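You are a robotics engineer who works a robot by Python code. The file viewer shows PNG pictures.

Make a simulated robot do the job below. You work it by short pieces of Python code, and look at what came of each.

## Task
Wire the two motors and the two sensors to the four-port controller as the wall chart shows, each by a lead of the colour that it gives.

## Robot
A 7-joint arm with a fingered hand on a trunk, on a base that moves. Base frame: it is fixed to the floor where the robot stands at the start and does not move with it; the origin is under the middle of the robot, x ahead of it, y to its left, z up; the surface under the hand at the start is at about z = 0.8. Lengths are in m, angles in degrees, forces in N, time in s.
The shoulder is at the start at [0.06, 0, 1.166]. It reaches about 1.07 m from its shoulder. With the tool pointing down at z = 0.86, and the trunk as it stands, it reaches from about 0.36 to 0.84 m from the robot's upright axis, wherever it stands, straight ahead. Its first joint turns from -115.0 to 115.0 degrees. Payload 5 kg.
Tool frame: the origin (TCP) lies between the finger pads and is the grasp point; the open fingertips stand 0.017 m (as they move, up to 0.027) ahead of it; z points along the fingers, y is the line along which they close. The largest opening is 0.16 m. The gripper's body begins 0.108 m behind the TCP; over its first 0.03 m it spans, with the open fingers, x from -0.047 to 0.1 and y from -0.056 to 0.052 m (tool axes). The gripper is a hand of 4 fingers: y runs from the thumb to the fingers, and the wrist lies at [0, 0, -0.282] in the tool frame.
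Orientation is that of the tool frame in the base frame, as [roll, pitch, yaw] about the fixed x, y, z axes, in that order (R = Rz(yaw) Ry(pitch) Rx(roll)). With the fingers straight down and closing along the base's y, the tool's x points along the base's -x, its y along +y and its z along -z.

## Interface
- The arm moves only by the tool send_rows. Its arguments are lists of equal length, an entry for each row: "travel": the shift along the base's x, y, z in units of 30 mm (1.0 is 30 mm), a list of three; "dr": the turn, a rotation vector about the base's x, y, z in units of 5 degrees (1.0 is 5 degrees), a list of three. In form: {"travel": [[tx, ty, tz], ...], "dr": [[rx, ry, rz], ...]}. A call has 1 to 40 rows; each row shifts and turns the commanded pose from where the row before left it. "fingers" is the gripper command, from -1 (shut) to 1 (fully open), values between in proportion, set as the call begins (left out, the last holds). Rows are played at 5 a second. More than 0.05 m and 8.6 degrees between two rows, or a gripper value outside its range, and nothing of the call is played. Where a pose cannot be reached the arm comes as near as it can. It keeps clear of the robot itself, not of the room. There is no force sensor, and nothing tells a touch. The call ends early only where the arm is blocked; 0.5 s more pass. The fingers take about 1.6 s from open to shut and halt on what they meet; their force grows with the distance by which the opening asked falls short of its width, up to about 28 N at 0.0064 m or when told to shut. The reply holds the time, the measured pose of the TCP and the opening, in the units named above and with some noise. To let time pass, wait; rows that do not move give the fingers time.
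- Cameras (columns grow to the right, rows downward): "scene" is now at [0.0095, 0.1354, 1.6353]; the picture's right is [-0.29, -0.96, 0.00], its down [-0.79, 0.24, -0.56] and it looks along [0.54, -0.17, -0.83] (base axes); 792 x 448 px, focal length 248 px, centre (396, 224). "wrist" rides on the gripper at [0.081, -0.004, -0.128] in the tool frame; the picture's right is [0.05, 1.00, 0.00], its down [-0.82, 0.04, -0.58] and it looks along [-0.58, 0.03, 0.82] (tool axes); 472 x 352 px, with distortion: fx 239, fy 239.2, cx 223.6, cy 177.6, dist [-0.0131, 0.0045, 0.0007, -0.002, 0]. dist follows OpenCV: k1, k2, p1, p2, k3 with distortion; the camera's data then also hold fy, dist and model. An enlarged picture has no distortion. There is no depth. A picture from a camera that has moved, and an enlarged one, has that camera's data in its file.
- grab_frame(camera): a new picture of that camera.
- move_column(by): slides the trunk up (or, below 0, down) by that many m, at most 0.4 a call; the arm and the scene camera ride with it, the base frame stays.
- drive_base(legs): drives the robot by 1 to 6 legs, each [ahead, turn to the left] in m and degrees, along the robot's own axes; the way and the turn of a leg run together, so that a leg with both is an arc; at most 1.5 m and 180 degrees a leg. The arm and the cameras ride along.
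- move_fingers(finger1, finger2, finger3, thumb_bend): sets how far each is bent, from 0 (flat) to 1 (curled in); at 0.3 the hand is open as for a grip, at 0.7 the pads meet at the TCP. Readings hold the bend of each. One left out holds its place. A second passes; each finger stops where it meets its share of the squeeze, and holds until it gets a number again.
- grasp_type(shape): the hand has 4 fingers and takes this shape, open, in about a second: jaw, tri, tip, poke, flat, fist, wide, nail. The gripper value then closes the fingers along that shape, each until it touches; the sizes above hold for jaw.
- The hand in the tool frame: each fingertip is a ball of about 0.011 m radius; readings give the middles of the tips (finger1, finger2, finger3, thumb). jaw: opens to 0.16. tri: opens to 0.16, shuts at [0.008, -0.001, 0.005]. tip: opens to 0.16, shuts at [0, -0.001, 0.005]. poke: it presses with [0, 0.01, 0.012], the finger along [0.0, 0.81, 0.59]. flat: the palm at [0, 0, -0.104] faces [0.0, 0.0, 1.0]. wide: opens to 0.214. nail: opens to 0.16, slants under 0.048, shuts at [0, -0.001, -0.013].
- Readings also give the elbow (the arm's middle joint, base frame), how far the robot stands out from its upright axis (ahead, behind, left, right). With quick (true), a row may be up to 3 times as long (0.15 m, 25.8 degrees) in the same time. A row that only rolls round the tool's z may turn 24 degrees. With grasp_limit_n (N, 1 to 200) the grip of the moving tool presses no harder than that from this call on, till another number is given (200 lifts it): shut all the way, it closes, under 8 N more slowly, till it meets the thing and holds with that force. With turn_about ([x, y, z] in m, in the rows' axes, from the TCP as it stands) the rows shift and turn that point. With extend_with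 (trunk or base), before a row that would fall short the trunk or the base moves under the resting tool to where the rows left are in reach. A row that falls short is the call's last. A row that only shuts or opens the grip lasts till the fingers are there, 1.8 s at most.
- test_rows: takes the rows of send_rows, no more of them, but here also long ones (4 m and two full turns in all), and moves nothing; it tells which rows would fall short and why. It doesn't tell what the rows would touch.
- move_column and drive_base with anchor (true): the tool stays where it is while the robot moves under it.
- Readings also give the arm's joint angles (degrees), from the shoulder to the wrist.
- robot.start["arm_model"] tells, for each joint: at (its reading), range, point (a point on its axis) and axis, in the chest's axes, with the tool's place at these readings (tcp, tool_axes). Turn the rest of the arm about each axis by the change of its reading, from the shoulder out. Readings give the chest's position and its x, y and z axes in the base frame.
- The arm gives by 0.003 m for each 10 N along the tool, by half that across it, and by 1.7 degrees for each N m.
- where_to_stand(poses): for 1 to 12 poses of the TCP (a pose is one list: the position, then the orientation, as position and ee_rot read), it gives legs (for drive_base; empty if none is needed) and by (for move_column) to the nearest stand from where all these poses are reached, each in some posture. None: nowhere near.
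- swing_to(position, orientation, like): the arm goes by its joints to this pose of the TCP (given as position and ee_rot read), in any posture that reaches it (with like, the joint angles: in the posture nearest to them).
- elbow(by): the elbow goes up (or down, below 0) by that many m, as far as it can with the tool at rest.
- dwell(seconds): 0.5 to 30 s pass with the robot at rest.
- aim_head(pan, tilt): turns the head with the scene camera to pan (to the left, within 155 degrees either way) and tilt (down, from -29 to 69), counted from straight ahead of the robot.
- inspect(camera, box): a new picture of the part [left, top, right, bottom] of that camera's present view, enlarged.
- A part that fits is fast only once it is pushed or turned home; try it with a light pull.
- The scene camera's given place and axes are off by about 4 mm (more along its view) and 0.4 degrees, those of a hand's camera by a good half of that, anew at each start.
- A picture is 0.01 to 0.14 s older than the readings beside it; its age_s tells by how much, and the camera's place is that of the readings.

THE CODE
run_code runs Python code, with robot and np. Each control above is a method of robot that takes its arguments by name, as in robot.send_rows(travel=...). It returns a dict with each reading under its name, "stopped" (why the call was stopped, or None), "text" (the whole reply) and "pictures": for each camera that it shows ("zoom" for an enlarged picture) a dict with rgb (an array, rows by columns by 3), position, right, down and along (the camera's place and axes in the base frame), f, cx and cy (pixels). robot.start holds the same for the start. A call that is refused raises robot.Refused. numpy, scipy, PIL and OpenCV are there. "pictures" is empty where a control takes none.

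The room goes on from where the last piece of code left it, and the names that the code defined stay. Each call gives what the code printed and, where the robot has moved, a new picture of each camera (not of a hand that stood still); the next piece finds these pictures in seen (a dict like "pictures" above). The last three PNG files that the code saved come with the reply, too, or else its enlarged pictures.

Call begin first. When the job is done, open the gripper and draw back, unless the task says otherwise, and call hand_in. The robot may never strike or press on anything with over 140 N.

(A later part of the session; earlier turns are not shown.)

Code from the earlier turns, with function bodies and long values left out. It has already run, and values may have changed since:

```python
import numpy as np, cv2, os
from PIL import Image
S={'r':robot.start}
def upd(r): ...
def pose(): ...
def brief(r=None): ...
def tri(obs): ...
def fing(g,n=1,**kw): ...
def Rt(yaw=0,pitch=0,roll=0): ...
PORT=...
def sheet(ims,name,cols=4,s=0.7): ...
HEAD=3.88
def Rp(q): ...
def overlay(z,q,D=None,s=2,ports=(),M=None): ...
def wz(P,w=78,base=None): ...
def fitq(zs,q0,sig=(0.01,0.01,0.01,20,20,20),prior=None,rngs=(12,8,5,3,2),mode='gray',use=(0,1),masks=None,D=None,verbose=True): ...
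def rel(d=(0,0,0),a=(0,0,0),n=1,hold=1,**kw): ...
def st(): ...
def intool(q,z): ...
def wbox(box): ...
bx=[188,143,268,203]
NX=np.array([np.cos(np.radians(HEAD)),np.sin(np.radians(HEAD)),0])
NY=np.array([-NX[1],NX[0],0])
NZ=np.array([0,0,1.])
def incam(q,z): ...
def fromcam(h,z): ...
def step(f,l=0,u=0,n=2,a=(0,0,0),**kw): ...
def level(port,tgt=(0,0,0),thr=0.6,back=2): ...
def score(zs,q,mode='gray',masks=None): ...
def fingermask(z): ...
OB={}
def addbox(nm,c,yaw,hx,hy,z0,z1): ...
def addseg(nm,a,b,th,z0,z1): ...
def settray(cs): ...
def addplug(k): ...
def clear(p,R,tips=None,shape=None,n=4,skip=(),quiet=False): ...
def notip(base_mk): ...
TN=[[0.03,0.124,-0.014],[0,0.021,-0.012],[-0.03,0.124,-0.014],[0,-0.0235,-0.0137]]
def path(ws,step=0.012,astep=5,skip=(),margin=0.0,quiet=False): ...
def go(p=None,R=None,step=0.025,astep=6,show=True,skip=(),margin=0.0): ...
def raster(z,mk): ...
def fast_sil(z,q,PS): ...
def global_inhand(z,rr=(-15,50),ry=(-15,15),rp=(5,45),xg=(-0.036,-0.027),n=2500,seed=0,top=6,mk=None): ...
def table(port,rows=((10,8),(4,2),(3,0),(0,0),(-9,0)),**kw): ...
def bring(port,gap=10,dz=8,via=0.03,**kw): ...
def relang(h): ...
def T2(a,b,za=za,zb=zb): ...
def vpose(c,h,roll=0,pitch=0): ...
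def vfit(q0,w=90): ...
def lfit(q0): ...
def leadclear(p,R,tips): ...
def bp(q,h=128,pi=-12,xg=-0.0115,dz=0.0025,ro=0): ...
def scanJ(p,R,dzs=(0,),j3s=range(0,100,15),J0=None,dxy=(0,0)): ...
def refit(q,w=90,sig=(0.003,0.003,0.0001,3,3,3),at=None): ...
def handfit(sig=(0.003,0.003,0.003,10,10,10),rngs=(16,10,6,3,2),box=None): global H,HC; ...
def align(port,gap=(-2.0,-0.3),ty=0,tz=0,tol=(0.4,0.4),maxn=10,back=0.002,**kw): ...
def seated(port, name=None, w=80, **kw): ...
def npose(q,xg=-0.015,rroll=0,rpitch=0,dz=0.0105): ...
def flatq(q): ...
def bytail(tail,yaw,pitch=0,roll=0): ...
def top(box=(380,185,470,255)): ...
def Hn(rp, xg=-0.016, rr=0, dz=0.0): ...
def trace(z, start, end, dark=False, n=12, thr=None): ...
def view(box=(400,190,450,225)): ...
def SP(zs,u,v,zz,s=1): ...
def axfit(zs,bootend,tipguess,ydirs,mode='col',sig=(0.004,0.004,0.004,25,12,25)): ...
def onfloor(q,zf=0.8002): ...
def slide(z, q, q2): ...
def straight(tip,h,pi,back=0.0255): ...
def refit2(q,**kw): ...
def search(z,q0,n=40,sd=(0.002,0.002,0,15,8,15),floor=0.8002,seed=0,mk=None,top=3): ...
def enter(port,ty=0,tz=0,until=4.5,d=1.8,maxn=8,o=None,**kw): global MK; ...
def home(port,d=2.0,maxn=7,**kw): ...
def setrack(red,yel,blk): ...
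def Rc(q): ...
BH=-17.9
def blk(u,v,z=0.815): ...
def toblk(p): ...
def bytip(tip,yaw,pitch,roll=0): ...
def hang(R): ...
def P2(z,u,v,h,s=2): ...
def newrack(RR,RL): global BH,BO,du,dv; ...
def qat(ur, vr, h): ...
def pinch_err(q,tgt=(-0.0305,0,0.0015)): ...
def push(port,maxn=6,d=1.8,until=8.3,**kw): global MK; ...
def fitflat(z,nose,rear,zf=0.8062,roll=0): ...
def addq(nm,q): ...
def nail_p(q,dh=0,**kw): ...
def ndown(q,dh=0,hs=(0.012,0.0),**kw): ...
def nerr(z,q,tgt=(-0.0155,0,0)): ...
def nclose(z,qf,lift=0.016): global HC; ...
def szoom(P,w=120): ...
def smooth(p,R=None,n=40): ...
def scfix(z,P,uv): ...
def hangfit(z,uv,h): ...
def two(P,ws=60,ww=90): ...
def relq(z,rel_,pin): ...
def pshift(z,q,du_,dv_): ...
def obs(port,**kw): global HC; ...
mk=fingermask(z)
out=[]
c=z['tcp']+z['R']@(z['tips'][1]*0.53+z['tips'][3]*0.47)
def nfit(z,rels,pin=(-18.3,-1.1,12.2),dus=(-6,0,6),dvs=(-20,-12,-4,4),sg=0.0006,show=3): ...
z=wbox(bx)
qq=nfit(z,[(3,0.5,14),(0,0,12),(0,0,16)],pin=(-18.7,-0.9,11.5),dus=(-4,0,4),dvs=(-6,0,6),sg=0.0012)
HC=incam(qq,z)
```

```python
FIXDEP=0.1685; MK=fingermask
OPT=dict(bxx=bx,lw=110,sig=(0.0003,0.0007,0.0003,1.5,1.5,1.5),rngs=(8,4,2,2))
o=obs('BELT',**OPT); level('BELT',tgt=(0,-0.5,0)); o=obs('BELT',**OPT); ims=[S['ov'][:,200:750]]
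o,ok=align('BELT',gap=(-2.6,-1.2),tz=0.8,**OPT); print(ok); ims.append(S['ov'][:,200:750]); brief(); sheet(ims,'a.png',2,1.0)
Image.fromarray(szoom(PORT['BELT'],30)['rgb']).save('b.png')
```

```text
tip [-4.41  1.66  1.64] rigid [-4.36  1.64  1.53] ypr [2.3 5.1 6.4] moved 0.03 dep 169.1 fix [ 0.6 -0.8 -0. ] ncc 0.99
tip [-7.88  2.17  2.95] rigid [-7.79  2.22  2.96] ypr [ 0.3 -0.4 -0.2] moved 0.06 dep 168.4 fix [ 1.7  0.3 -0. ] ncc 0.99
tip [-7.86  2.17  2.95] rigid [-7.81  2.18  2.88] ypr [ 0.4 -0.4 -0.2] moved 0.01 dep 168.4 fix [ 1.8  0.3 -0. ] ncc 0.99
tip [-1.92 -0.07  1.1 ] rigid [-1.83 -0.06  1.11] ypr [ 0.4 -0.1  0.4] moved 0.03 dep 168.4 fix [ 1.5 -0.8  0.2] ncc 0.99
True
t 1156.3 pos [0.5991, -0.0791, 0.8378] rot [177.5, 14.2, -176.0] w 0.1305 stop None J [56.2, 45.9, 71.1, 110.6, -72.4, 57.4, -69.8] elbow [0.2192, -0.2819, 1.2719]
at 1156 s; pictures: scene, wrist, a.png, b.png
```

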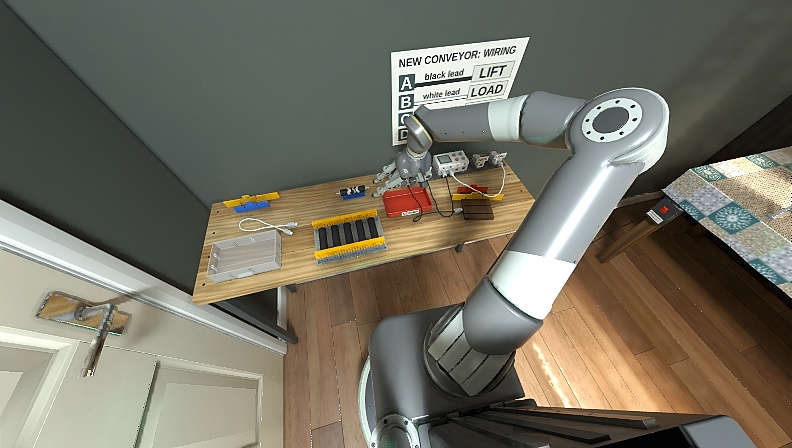

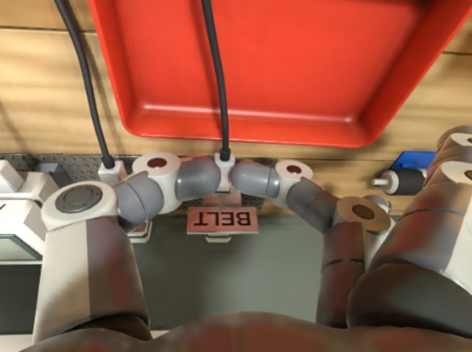

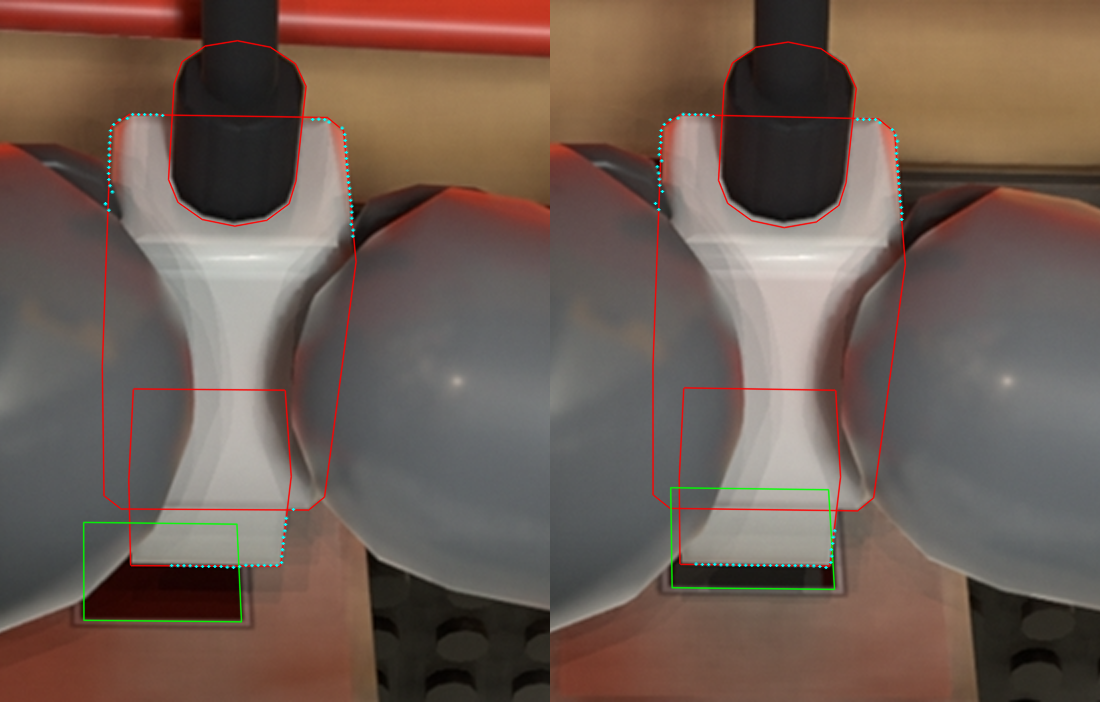

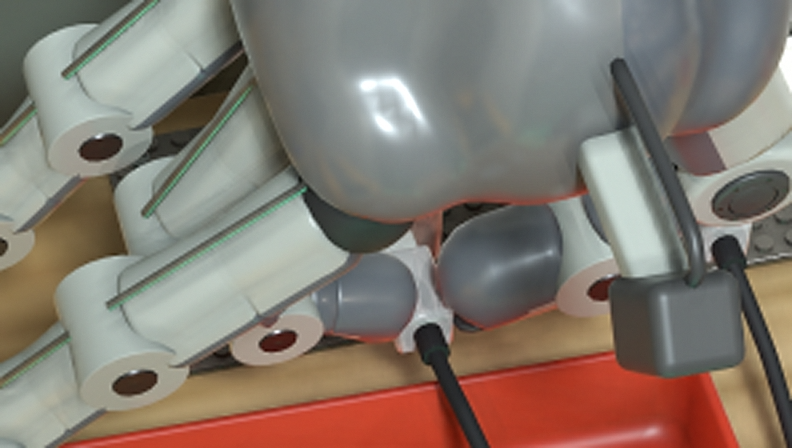

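```python
def creep(port,o,ty=0.3,tz=0.5,until=2.5,d=1.0,maxn=6,mvmax=0.5,**kw):
    global MK
    ims=[]
    for i in range(maxn):
        h0=HC[0].copy(); ey,ez=ty-o[1],tz-o[2]
        step(d if max(abs(ey),abs(ez))<1.0 or o[0]<-2.5 else 0.2,ey*0.6,ez*0.6,n=1); MK=notip(fingermask) if o[0]>0.3 else fingermask
        o=obs(port,**kw); ims.append(S['ov'][250:,250:700])
        mv=np.linalg.norm(np.cross(HC[0]-h0,h0/np.linalg.norm(h0)))*1000
        if o[0]>until or mv>mvmax: break
    sheet(ims,'a.png',3,1.0); return o
o=creep('BELT',o,**OPT); brief()
```

```text
tip [-1.76  1.4   0.73] rigid [-1.66  1.36  0.67] ypr [0.5 0.  0.5] moved 0.02 dep 168.4 fix [ 1.2 -1.3 -0.4] ncc 0.99
tip [-0.78 -0.13 -0.63] rigid [-0.73 -0.12 -0.69] ypr [ 0.5 -0.1  0.4] moved 0.0 dep 168.4 fix [-0.6  0.4 -1. ] ncc 0.99
tip [-0.8   0.06  0.75] rigid [-0.74  0.07  0.71] ypr [0.4 0.  0.7] moved 0.0 dep 168.4 fix [ 0.2  0.2 -0.6] ncc 0.99
tip [ 0.   -0.06  0.28] rigid [ 0.29 -0.3   0.67] ypr [0.9 0.9 1.5] moved 0.4 dep 168.5 fix [ 0.5 -0.7  0.1] ncc 0.99
tip [ 0.88 -0.06  0.07] rigid [0.98 0.07 0.18] ypr [0.7 1.3 1.3] moved 0.14 dep 168.5 fix [ 0.1  0.5 -0.4] ncc 0.99
tip [ 0.83 -0.23  0.05] rigid [ 0.92 -0.02  0.13] ypr [0.3 1.6 1.3] moved 0.16 dep 168.4 fix [ 0.1  0.6 -0.4] ncc 0.99
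t 1159.3 pos [0.6009, -0.0783, 0.8385] rot [177.5, 14.3, -176.1] w 0.1305 stop None J [55.7, 46.1, 70.8, 110.1, -72.4, 57.5, -69.9] elbow [0.2236, -0.2817, 1.2705]
at 1159 s; pictures: scene, wrist, a.png
```

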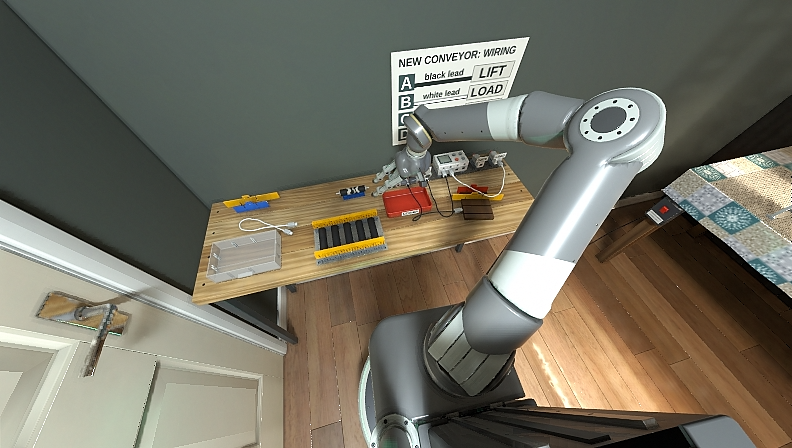

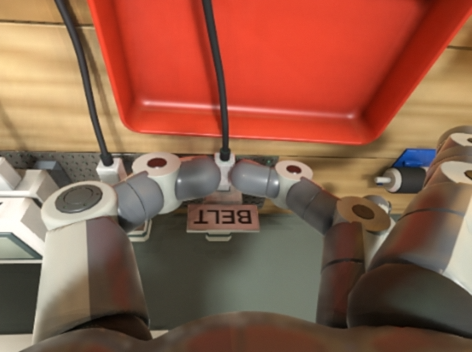

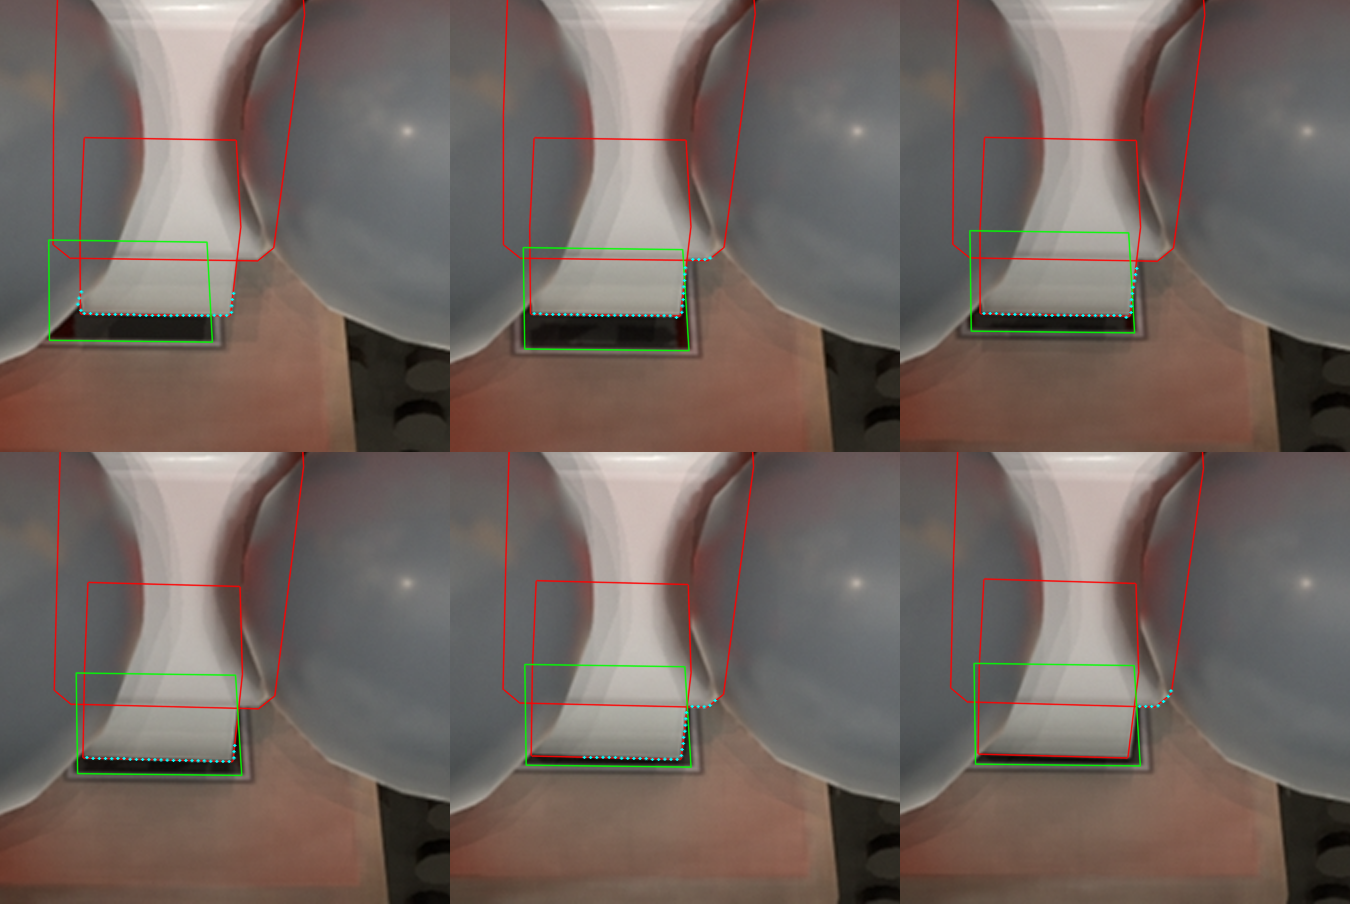

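```python
ims=[]; MK=notip(fingermask)
for i in range(5):
    y,p=S['q'][3]-HEAD,S['q'][4]
    step(1.5,np.clip(np.radians(y)*25*0.5,-0.6,0.6),np.clip(-np.radians(p)*25*0.6,-0.7,0.7),n=1); o=obs('BELT',**OPT); ims.append(S['ov'][:,250:700]); print('   tcp',round((pose()[0]-PORT['BELT'])@NX*1000,1))
    if o[0]>8 or abs(S['q'][4])>6: break
sheet(ims,'a.png',3,0.8); brief()
```

```text
tip [ 1.57 -0.41 -0.05] rigid [ 1.66 -0.14  0.07] ypr [-0.3  2.2  1.3] moved 0.21 dep 168.4 fix [ 0.8 -0.4  0.5] ncc 0.99
   tcp -23.3
tip [ 2.27 -0.46 -0.12] rigid [ 2.36 -0.32 -0.09] ypr [-0.6  2.5  0.9] moved 0.12 dep 168.4 fix [ 1.3 -0.9 -0.9] ncc 0.99
   tcp -22.4
tip [ 3.71 -0.46 -0.22] rigid [ 3.75 -0.47 -0.53] ypr [-0.8  1.8  1. ] moved 0.12 dep 168.3 fix [0.4 0.7 0.2] ncc 0.99
   tcp -21.6
tip [ 4.29 -0.48 -0.14] rigid [ 4.42 -0.52 -0.12] ypr [-0.7  1.9  1. ] moved 0.1 dep 168.4 fix [ 0.4 -0.1  0.7] ncc 0.99
   tcp -20.6
tip [ 6.57 -0.43 -0.37] rigid [ 6.61 -0.44 -0.46] ypr [-0.7  2.1  0.8] moved 0.07 dep 168.4 fix [ 0.7 -0.4  0.3] ncc 0.99
   tcp -18.2
t 1162.2 pos [0.6069, -0.0786, 0.8372] rot [177.5, 14.2, -176.4] w 0.1305 stop None J [54.5, 46.5, 70.1, 108.8, -72.4, 58.0, -70.0] elbow [0.2257, -0.2796, 1.2672]
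at 1162 s; pictures: scene, wrist, a.png
```

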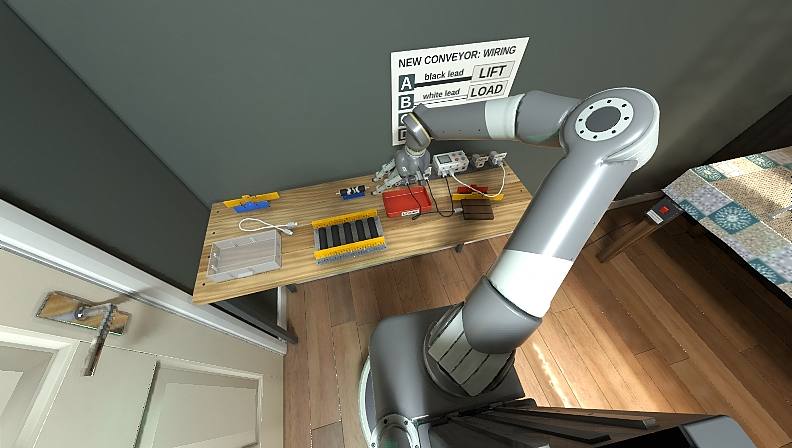

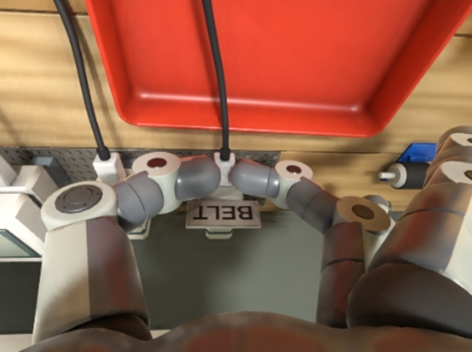

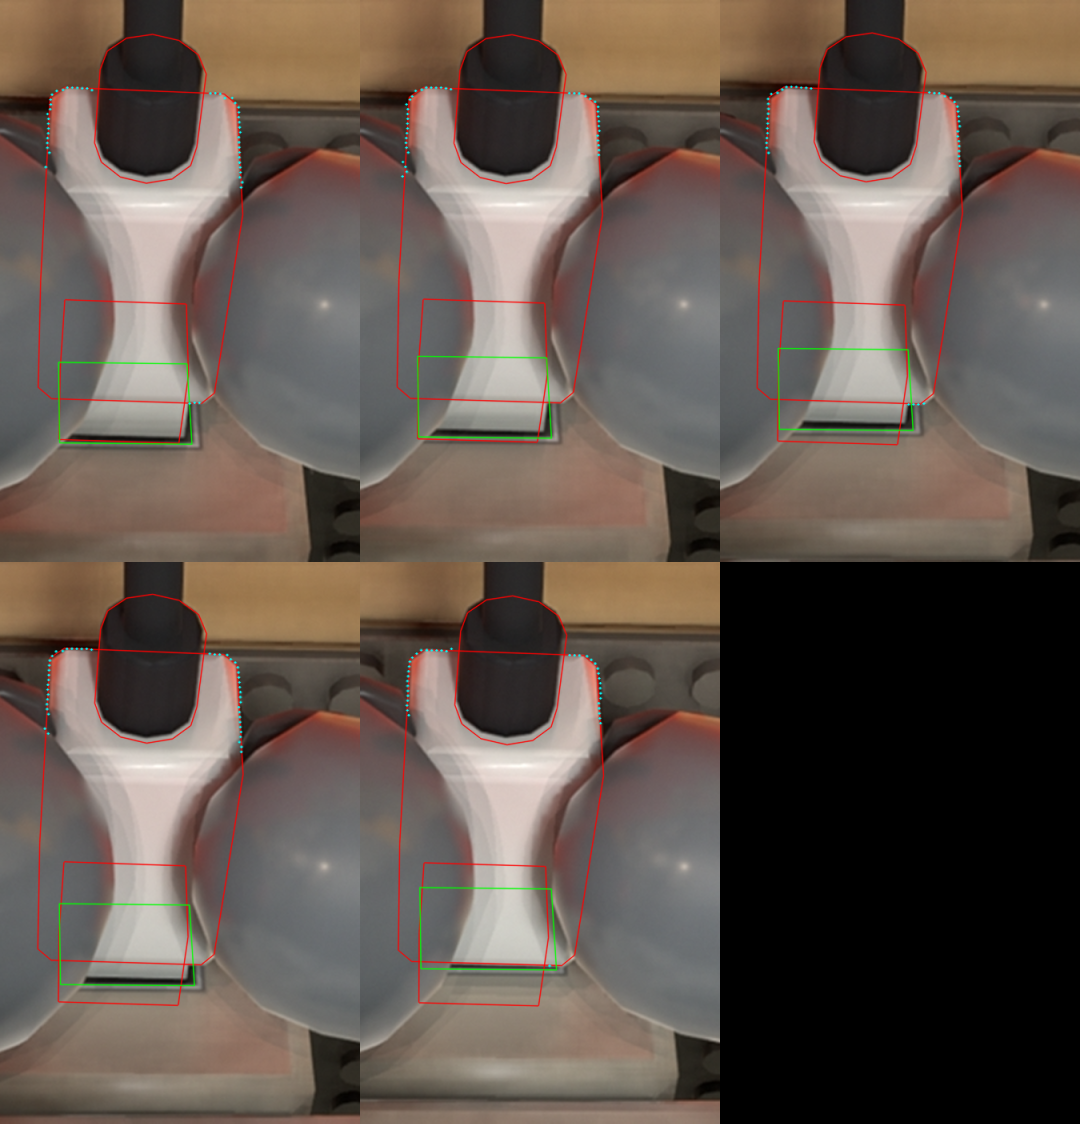

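```python
ims=[]; n0=0
for i in range(5):
    step(1.5,0,-0.2,n=1); o2=obs('BELT',**OPT); ims.append(S['ov'][:,250:700]); print('   tcp',round((pose()[0]-PORT['BELT'])@NX*1000,1))
    n0=n0+1 if o2[0]-o[0]<0.5 else 0; o=o2
    if n0>=2 or abs(S['q'][4])>6: break
ims.append(cv2.resize(seated('BELT'),None,fx=0.95,fy=0.95)); sheet(ims,'a.png',3,0.8); brief()
```

```text
tip [ 8.45 -0.47 -1.2 ] rigid [ 8.54 -0.43 -1.18] ypr [-0.8  2.4  0.9] moved 0.04 dep 168.4 fix [1.2 0.2 0.3] ncc 0.99
   tcp -16.5
tip [ 9.18 -0.59 -0.93] rigid [ 9.52 -0.47 -1.04] ypr [-1.1  1.   0.3] moved 0.3 dep 168.3 fix [-0.3 -0.3 -1.6] ncc 0.99
   tcp -15.7
tip [ 9.25 -0.62 -1.03] rigid [ 9.4  -0.63 -1.07] ypr [-1.2  1.2  0.1] moved 0.06 dep 168.3 fix [-0.3 -0.2 -1.7] ncc 0.99
   tcp -15.6
tip [11.49 -0.37 -0.82] rigid [11.64 -0.76 -0.9 ] ypr [-0.8  0.  -1.8] moved 0.4 dep 168.5 fix [ 0.3 -0.4  0.2] ncc 0.99
   tcp -13.5
tip [11.31 -0.05 -0.87] rigid [11.57 -0.38 -0.92] ypr [-0.2 -2.3 -1.7] moved 0.46 dep 168.5 fix [ 0.3 -0.4  0.1] ncc 0.99
   tcp -13.5
BELT depth [ 8.88 -0.36 -0.11] score 0.76 ncc 0.99 tcp -13.5
t 1164.7 pos [0.6117, -0.0787, 0.8386] rot [177.5, 14.1, -176.3] w 0.1305 stop None J [53.6, 47.0, 69.5, 107.6, -72.4, 58.5, -70.9] elbow [0.2304, -0.2787, 1.2644]
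at 1165 s; pictures: scene, wrist, a.png
```

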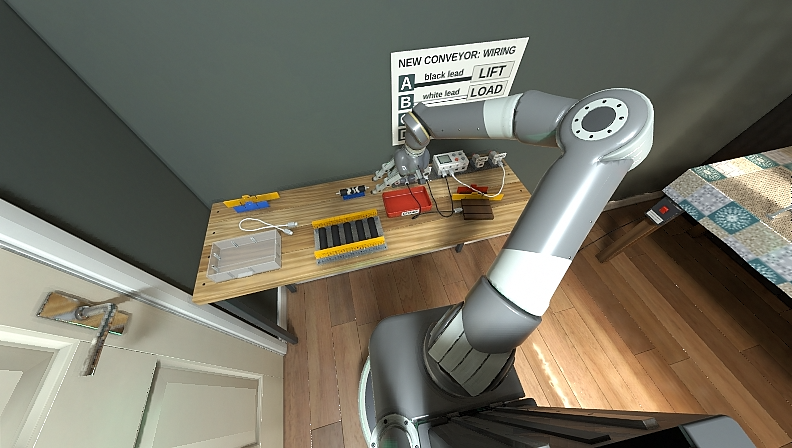

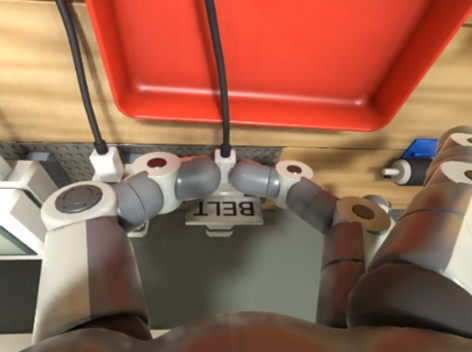

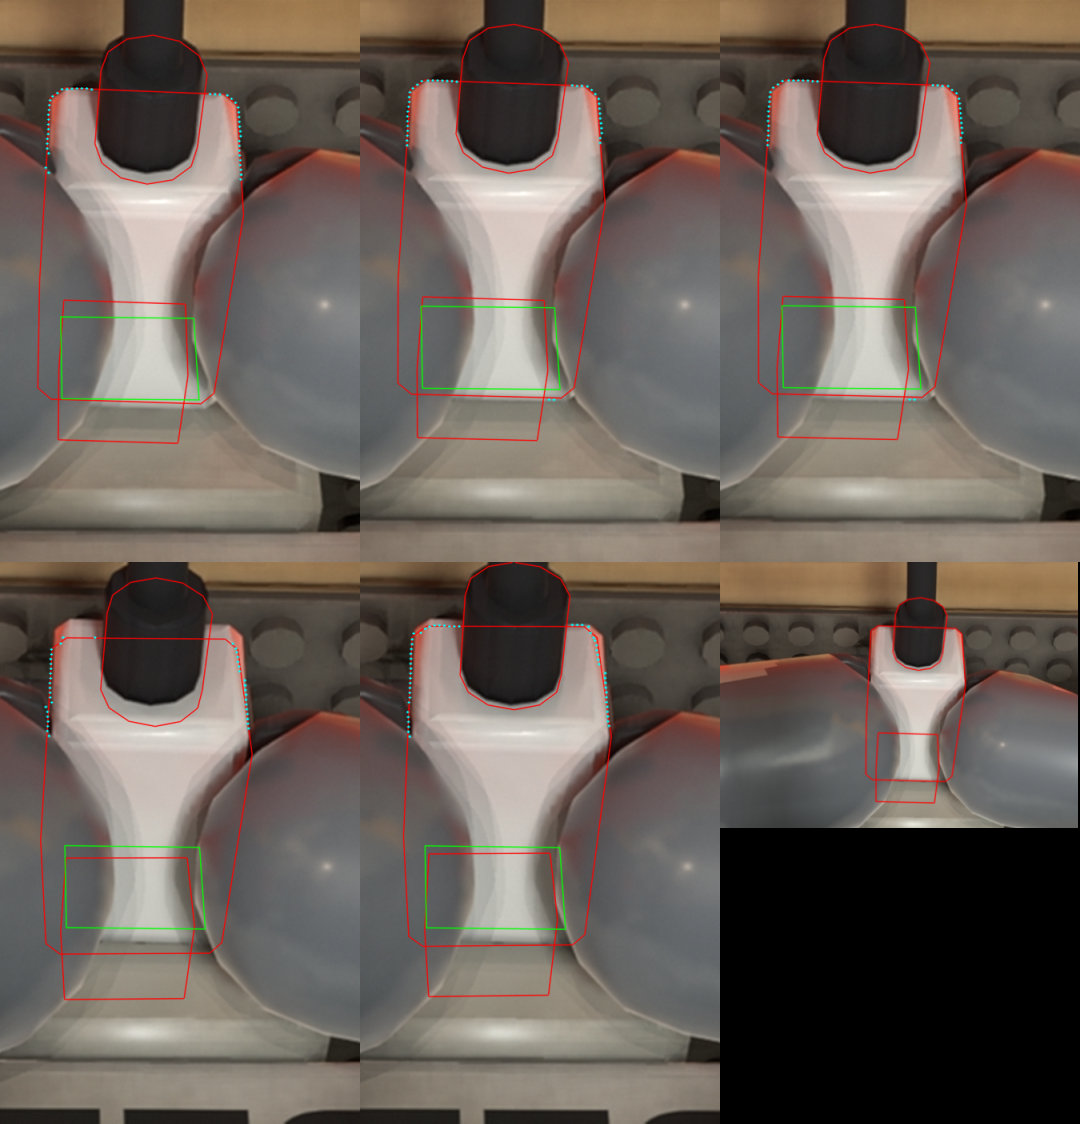

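```python
step(-3); ims=[seated('BELT')]
fing(-1,1,grasp_limit_n=5)
for d in (-2.5,-2,-2):
    step(d,n=1); ims.append(seated('BELT'))
print(S['r']['fingertips']); sheet(ims,'a.png',2,1.0); brief()
```

```text
BELT depth [ 8.78 -0.34 -0.09] score 0.75 ncc 0.99 tcp -13.5
g -1 w 0.004 bend [0.07, 0.73, 0.1, 0.6] tips [[0.0299, 0.1183, -0.009], [0.0, 0.0137, -0.0107], [-0.0303, 0.1138, -0.0057], [-0.0004, -0.0167, -0.0128]]
BELT depth [ 7.8  -0.35 -0.09] score 0.78 ncc 0.99 tcp -12.4
BELT depth [ 7.6  -0.49 -0.04] score 0.9 ncc 0.99 tcp -14.4
BELT depth [ 7.6  -0.23 -0.08] score 0.83 ncc 0.99 tcp -15.7
[[0.0303, 0.1017, 0.0012], [-0.0003, 0.0119, -0.0111], [-0.0299, 0.1091, -0.0028], [-0.0004, -0.0167, -0.0128]]
t 1168.2 pos [0.6095, -0.0789, 0.8376] rot [177.6, 14.4, -176.2] w 0.0035 stop None J [54.4, 46.5, 69.8, 108.8, -72.3, 57.6, -70.3] elbow [0.2276, -0.283, 1.2658]
at 1168 s; pictures: scene, wrist, a.png
```

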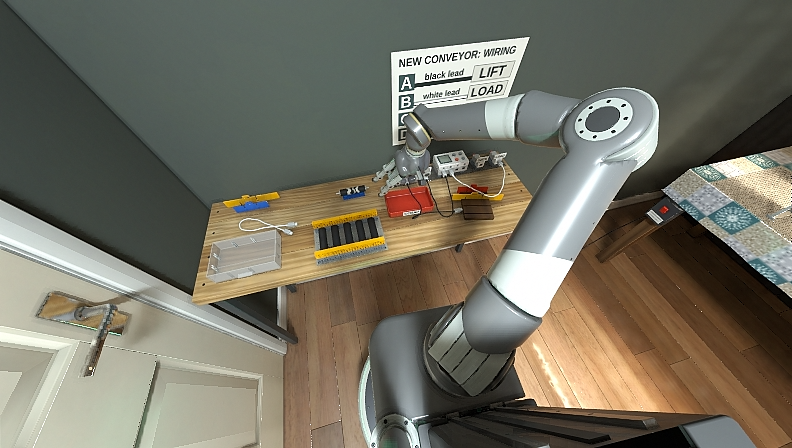

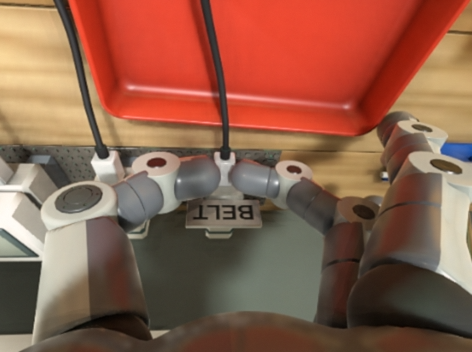

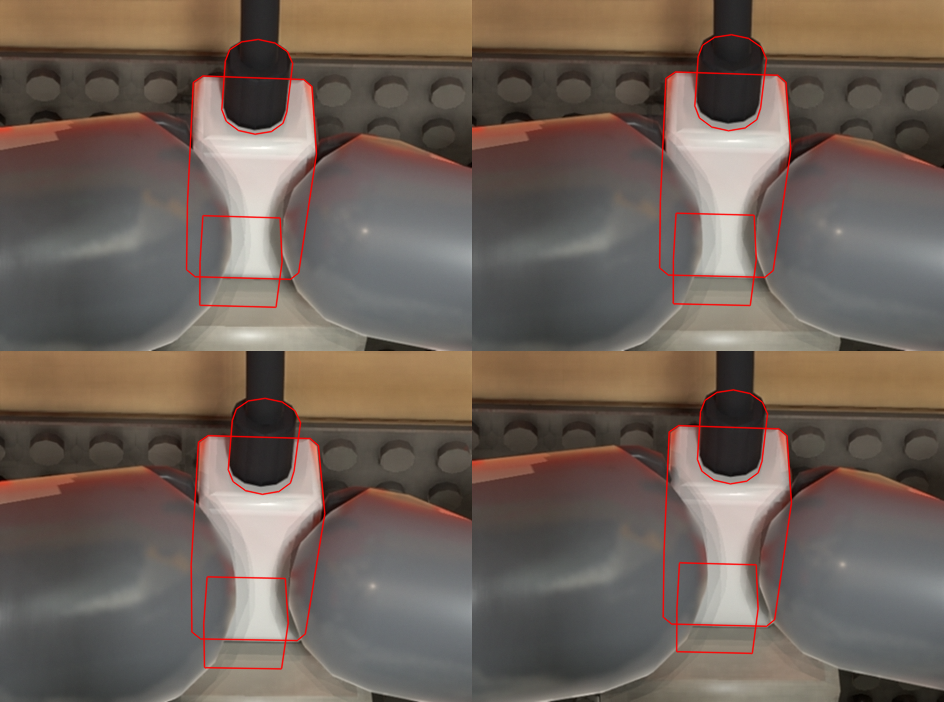

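```python
fing(-0.72,2); upd(robot.move_fingers(finger1=0,finger3=0)); rel([-0.004,0,0.03],n=3); addplug('BELT')
upd(robot.send_rows(travel=[[0,0,0.3]]*3,dr=[[0,0,0]]*3,fingers=0.0)); p0,R0=pose()
go(PORT['BELT']+NX*0.0+NZ*0.075-NY*0.02,Rt(4,0,3)); fing(0.6,3); rel()
ims=[seated('BELT',w=60),seated('LIFT',w=60)]; sheet(ims,'a.png',2,1.5)
```

```text
g -0.72 w 0.022 bend [0.01, 0.7, 0.04, 0.55] tips [[0.0301, 0.1249, -0.015], [-0.001, 0.0221, -0.011], [-0.0302, 0.1223, -0.013], [-0.0001, -0.024, -0.0137]]
t 1173.9 pos [0.6266, -0.0982, 0.9105] rot [177.0, 0.2, -176.0] w 0.0806 stop None J [45.1, 46.9, 66.0, 86.0, -66.7, 88.5, -96.3] elbow [0.2619, -0.2497, 1.2647]
g 0.6 w 0.1271 bend [0.02, 0.38, 0.02, 0.39] tips [[0.0302, 0.1226, -0.0139], [0.0, 0.074, 0.0075], [-0.0294, 0.1239, -0.0132], [-0.0004, -0.0763, 0.0039]]
BELT depth [ 9.07 -0.04  0.27] score 0.86 ncc 0.99 tcp 0.8
LIFT depth [9.1  0.04 0.27] score 0.85 ncc 0.99 tcp 0.8
at 1176 s; pictures: scene, wrist, a.png
```

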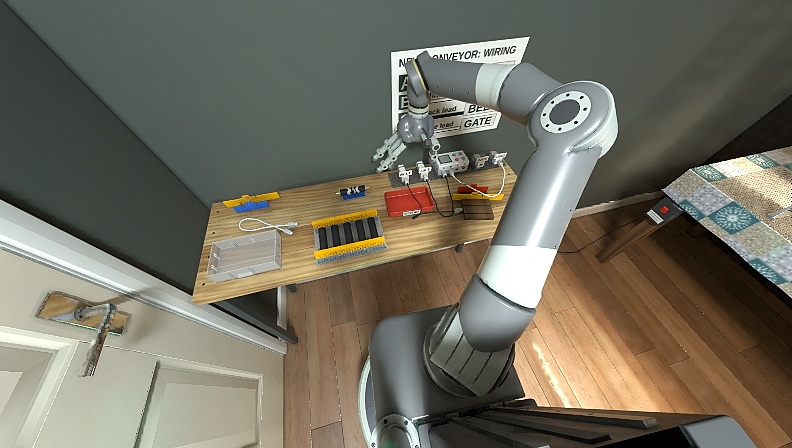

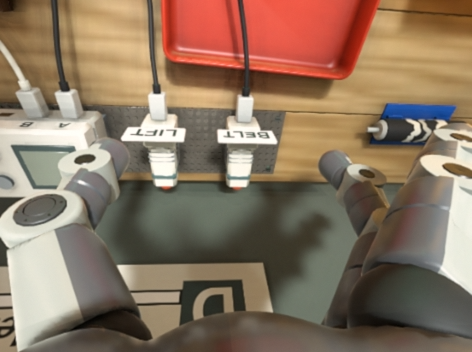

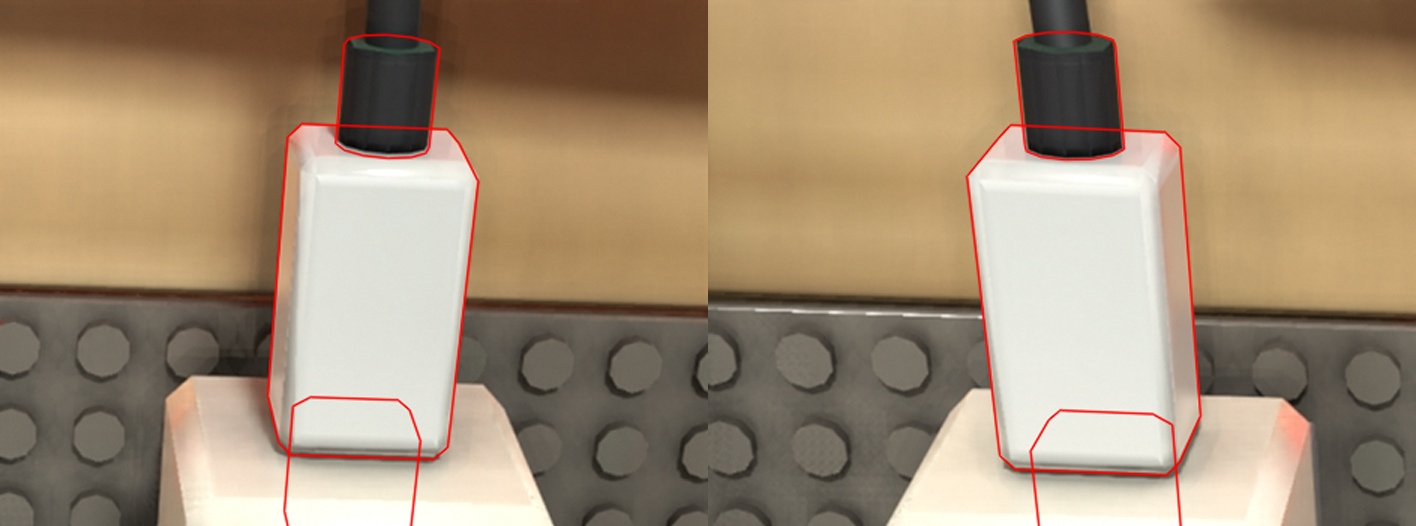

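```python
FIXDEP=None
go(np.array([0.47,-0.14,0.92]),Rt(0,0,0)); fing(1.0,2); rel(); z1=wbox([90,30,340,216])
go(np.array([0.42,-0.16,0.90]),Rt(0,22,0)); rel(); z2=wbox([90,60,340,246])
sheet([z1['rgb'],z2['rgb']],'a.png',1,2.0)
```

```text
t 1177.8 pos [0.4695, -0.1382, 0.92] rot [180.0, 0.0, -179.9] w 0.1272 stop None J [76.5, 32.9, 84.6, 115.5, -58.4, 77.9, -89.2] elbow [0.116, -0.2643, 1.3328]
g 1.0 w 0.1597 bend [0.02, 0.3, 0.02, 0.3] tips [[0.0302, 0.1226, -0.0139], [0.0006, 0.0908, 0.0071], [-0.0294, 0.1239, -0.0132], [0.0004, -0.0919, 0.0051]]
t 1180.5 pos [0.419, -0.1605, 0.9007] rot [179.9, 22.0, 179.8] w 0.16 stop None J [112.3, 38.6, 110.3, 141.1, -67.9, 49.5, -69.3] elbow [-0.0277, -0.2907, 1.3211]
at 1181 s; pictures: scene, wrist, a.png
```

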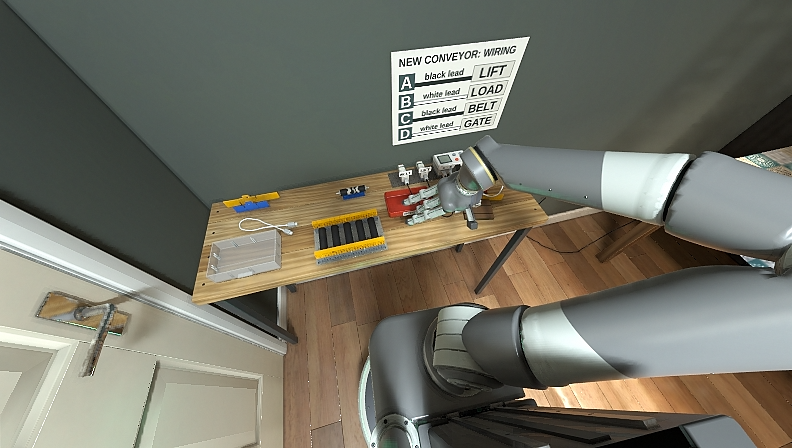

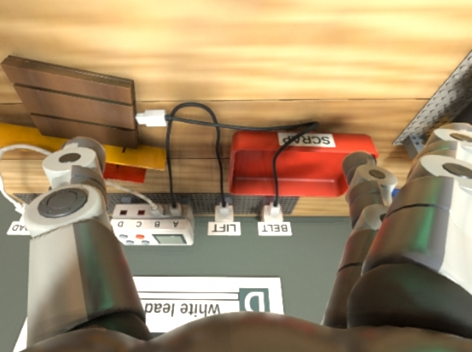

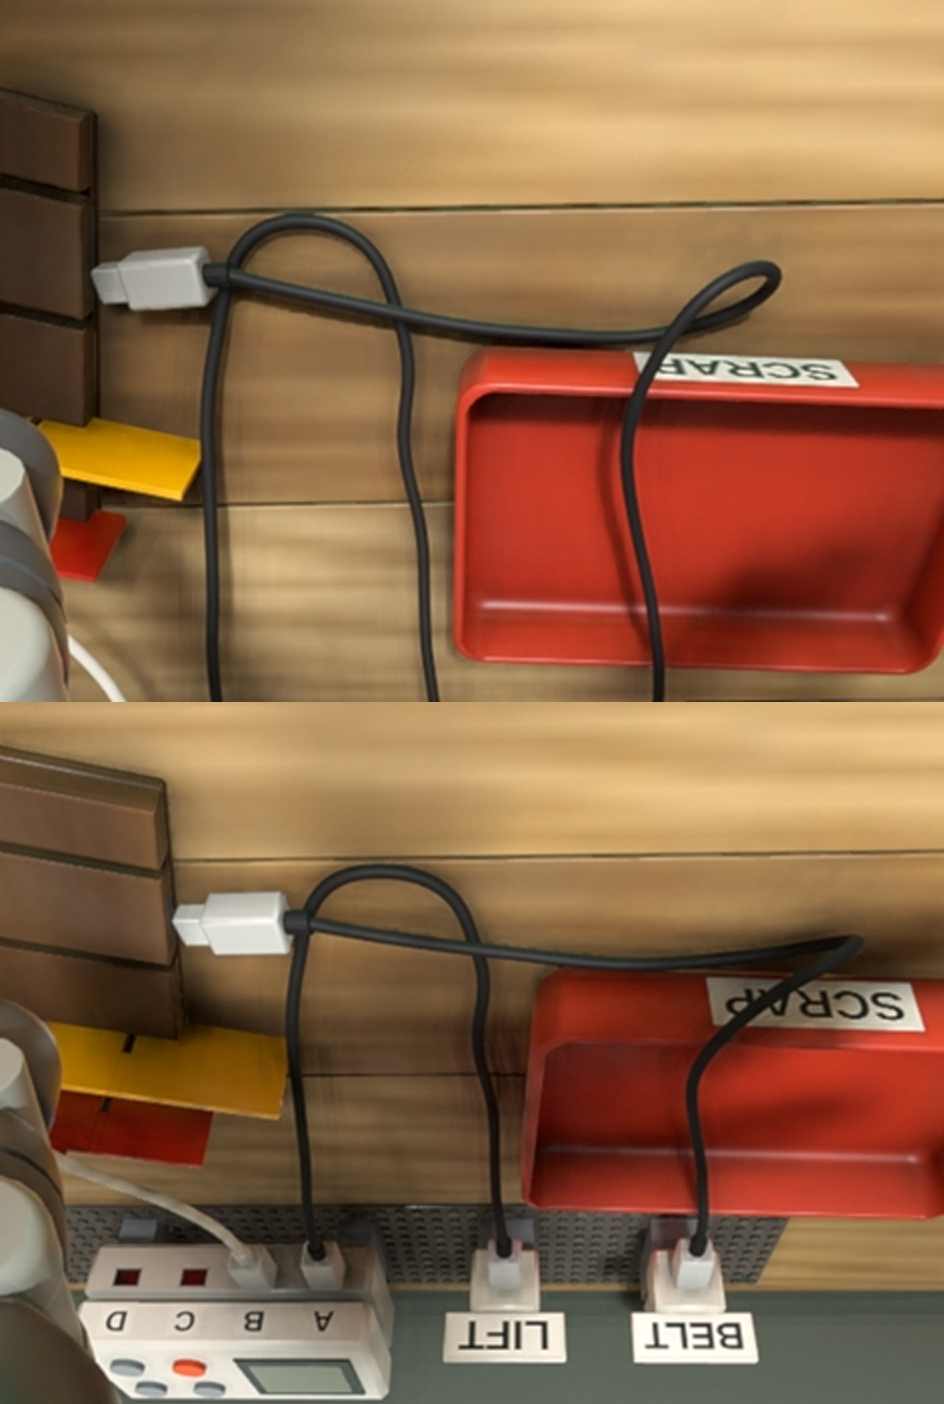

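```python
no=P2(z1,93,285,0.8062); re=P2(z1,208,275,0.8062); d=(no-re)/np.linalg.norm(no-re)
q=np.r_[no-d*0.009,np.degrees(np.arctan2(d[1],d[0])),0,0]; q[2]=0.8062
zz=wz(q[:3]-Rp(q)[:,0]*0.01,60); qK=search(zz,q,n=16,sd=(0.002,0.002,0,5,4,3)); Image.fromarray(overlay(zz,qK,s=2)).save('a.png')
for nm,a,b in (('apex',(778,272),(860,943-702)),('K1xa',(228,280),(303,925-702)),('K1xb',(398,317),(478,950-702)),('yel top L',(182,498),(279,1117-702))):
    P,e=tri([(z1,a[0]/2,a[1]/2),(z2,b[0]/2,b[1]/2)]); print(nm,P.round(4),np.round(e,4))
print('tray',[P2(z1,*a,0.83).round(4) for a in ((457,395),(455,660),(935,672))])
for dh,rr,rp in ((0,8,15),(5,8,15),(0,10,20)):
    p,R=nail_p(np.r_[qK[:4],0,0],dh,rroll=rr,rpitch=rp); clear(p,R,tips=TN)
```

```text
0.92 [  0.4699  -0.2432   0.8062 -81.3035   4.2827  -0.4094] rel [-23.8  80.1  46.4] y [ 0.99  0.15 -0.01]
0.9 [  0.4697  -0.2431   0.8064 -81.1833   4.4052  -0.6024] rel [-24.   79.9  46.7] y [ 0.99  0.15 -0.01]
0.89 [  0.4696  -0.243    0.8065 -81.1059   4.4787  -0.5652] rel [-24.2  79.8  46.9] y [ 0.99  0.16 -0.01]
apex [ 0.4536 -0.0704  0.8206] [0.0007 0.0007]
K1xa [ 0.4675 -0.2164  0.8074] [0.0009 0.0009]
K1xb [ 0.4759 -0.1693  0.806 ] [0. 0.]
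yel top L [ 0.5214 -0.2286  0.8345] [0.0002 0.0002]
tray [array([ 0.4876, -0.1516,  0.83  ]), array([ 0.5825, -0.1499,  0.83  ]), array([0.5798, 0.0103, 0.83  ])]
[(-3.0, 'bootA', 'f3_0'), (0.6, 'table', 'thumbnail'), (2.3, 'block', 'thumbdrum1'), (8.4, 'bootLIFT', 'f1_0')]
[(-3.6, 'bootA', 'f3_0'), (-1.1, 'block', 'thumbdrum1'), (0.6, 'table', 'thumbnail'), (4.4, 'bootLIFT', 'f1_0')]
[(-1.6, 'table', 'thumbdrum1'), (2.4, 'bootA', 'f3_0'), (3.5, 'block', 'thumbdrum1'), (8.1, 'bootLIFT', 'f1_0')]
at 1181 s; pictures: a.png
```

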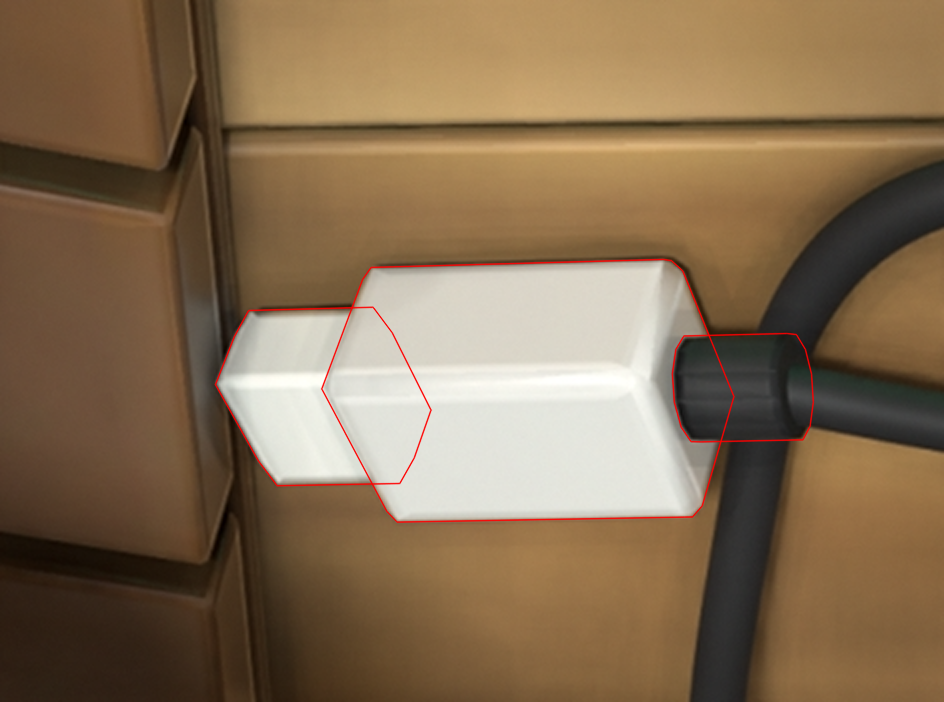

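```python
print('RL',toblk(P2(z1,94,114,0.813)),toblk(P2(z2,160,788-702,0.813)),'RR',toblk(P2(zz,170,220,0.813)))
settray([(0.4876,-0.1516),(0.485,0.009),(0.5798,0.0103),(0.5825,-0.1499)])
addseg('yel',blk(89,-55)[:2],(0.5214,-0.2286),0.003,0.8,0.836); addbox('block',blk(70,50),BH,0.070,0.050,0.8,0.8135)
for k in ('A','B','LIFT','LOAD','BELT'): addbox('boot'+k,PORT[k]-NX*0.0265,HEAD,0.0045,0.0035,0.8326,0.8396)
OB.pop('K2a',None)
qK[4:]=0; KW=dict(rroll=9,rpitch=16)
pg,Rg=nail_p(qK,0,**KW); clear(pg,Rg,tips=TN,n=5)
fing(-0.72,3,grasp_limit_n=5); upd(robot.move_fingers(finger1=0,finger3=0)); upd(robot.move_fingers(finger1=0,finger3=0))
path([(np.array([0.47,-0.20,0.91]),Rt(-40,15,6)),(pg+[0,0,0.07],Rg)],step=0.015); path([(pg+[0,0,0.035],Rg)]); rel()
z,q=refit2(qK,w=100); Image.fromarray(overlay(z,q,s=2)).save('a.png'); print(S['r']['fingertips'])
```

```text
RL [ -2.  102.2] [ -6.  100.4] RR [22.2 98.4]
[(-0.3, 'block', 'thumbdrum1'), (0.2, 'table', 'thumbdrum1'), (1.0, 'yel', 'f2_drum1'), (4.5, 'bootA', 'f3_0'), (12.1, 'bootLIFT', 'f1_0')]
g -0.72 w 0.0226 bend [0.03, 0.7, 0.03, 0.55] tips [[0.03, 0.1214, -0.0124], [-0.0001, 0.0203, -0.0126], [-0.0294, 0.1221, -0.0114], [0.0001, -0.0255, -0.0139]]
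t 1190.4 pos [0.4694, -0.2263, 0.8741] rot [170.7, 15.8, 96.6] w 0.1384 stop None J [80.8, 23.2, 77.0, 127.3, -67.2, 53.6, 7.5] elbow [0.0944, -0.2164, 1.3604]
t 1191.5 pos [0.4695, -0.2251, 0.8408] rot [170.7, 15.7, 96.2] w 0.1384 stop None J [74.5, 25.6, 69.8, 129.2, -72.5, 50.3, 14.7] elbow [0.1146, -0.2272, 1.3541]
score 0.86 [  0.4705  -0.2413   0.8062 -81.728    4.0926  -1.0889]
[[0.03, 0.126, -0.0153], [0.0, 0.0219, -0.0123], [-0.0299, 0.1231, -0.0125], [0.0001, -0.0242, -0.0141]]
at 1192 s; pictures: scene, wrist, a.png
```

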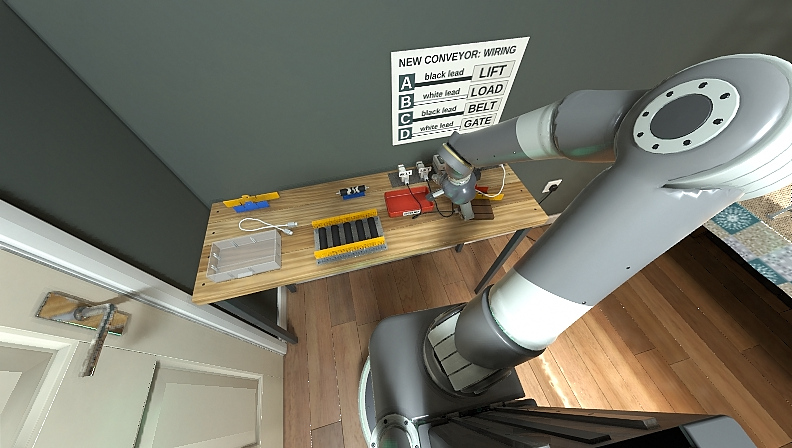

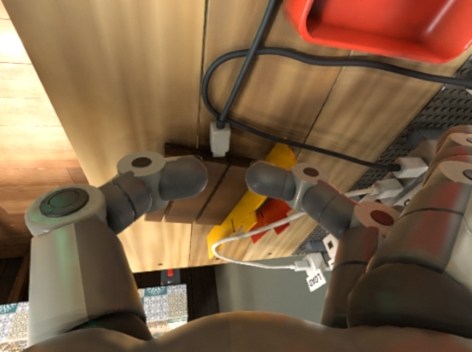

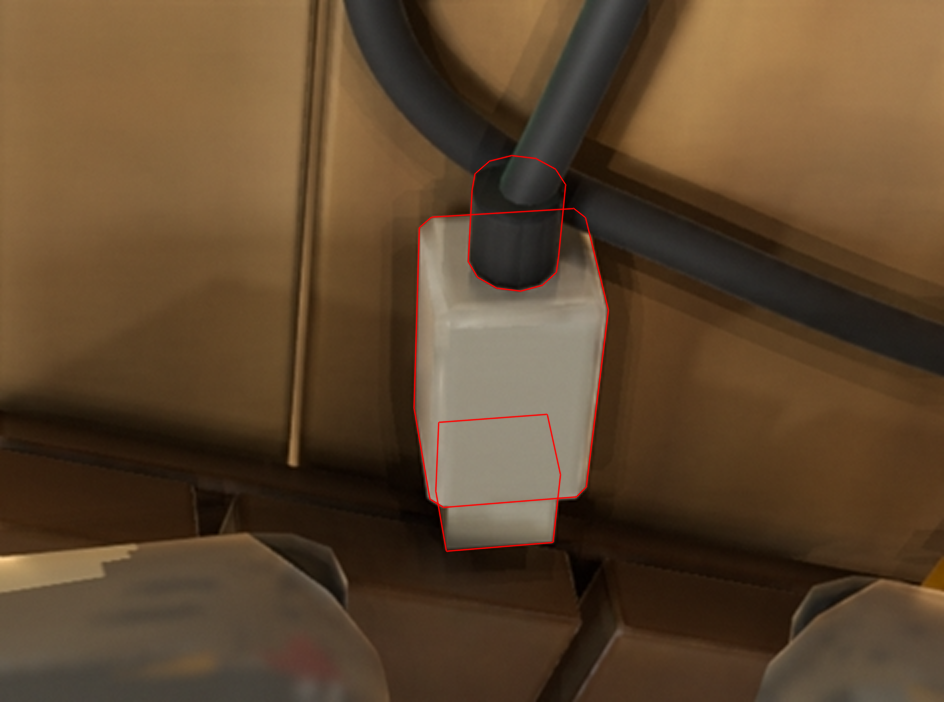

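```python
qK=q.copy(); qK[4:]=0; qK[2]=0.8072
for dh in (0,-4,-8):
    for rr,rp in ((8,15),(8,19)):
        p,R=nail_p(qK,dh,rroll=rr,rpitch=rp,xg=-0.016); print(dh,rr,rp,end=' '); clear(p,R,n=4)
```

```text
0 8 15 [(1.9, 'table', 'thumbnail'), (2.2, 'yel', 'f2_drum1'), (2.4, 'block', 'thumbdrum1'), (2.7, 'bootA', 'f3_0')]
0 8 19 [(1.6, 'table', 'thumbdrum1'), (2.8, 'yel', 'f2_drum1'), (3.5, 'block', 'thumbdrum1'), (3.5, 'bootA', 'f3_0')]
-4 8 15 [(0.1, 'yel', 'f2_drum1'), (1.9, 'table', 'thumbnail'), (5.3, 'block', 'thumbdrum1'), (6.4, 'bootA', 'f3_0')]
-4 8 19 [(0.6, 'yel', 'f2_drum1'), (1.6, 'table', 'thumbdrum1'), (6.4, 'block', 'thumbdrum1'), (6.5, 'bootA', 'f3_0')]
-8 8 15 [(-2.5, 'yel', 'f2_0'), (1.9, 'table', 'thumbnail'), (6.5, 'bootB', 'f3_0'), (8.3, 'block', 'thumbdrum1')]
-8 8 19 [(-1.4, 'yel', 'f2_0'), (1.6, 'table', 'thumbdrum1'), (7.4, 'bootB', 'f3_0'), (9.3, 'block', 'thumbdrum1')]
at 1192 s; pictures: none, as the robot has not moved
```

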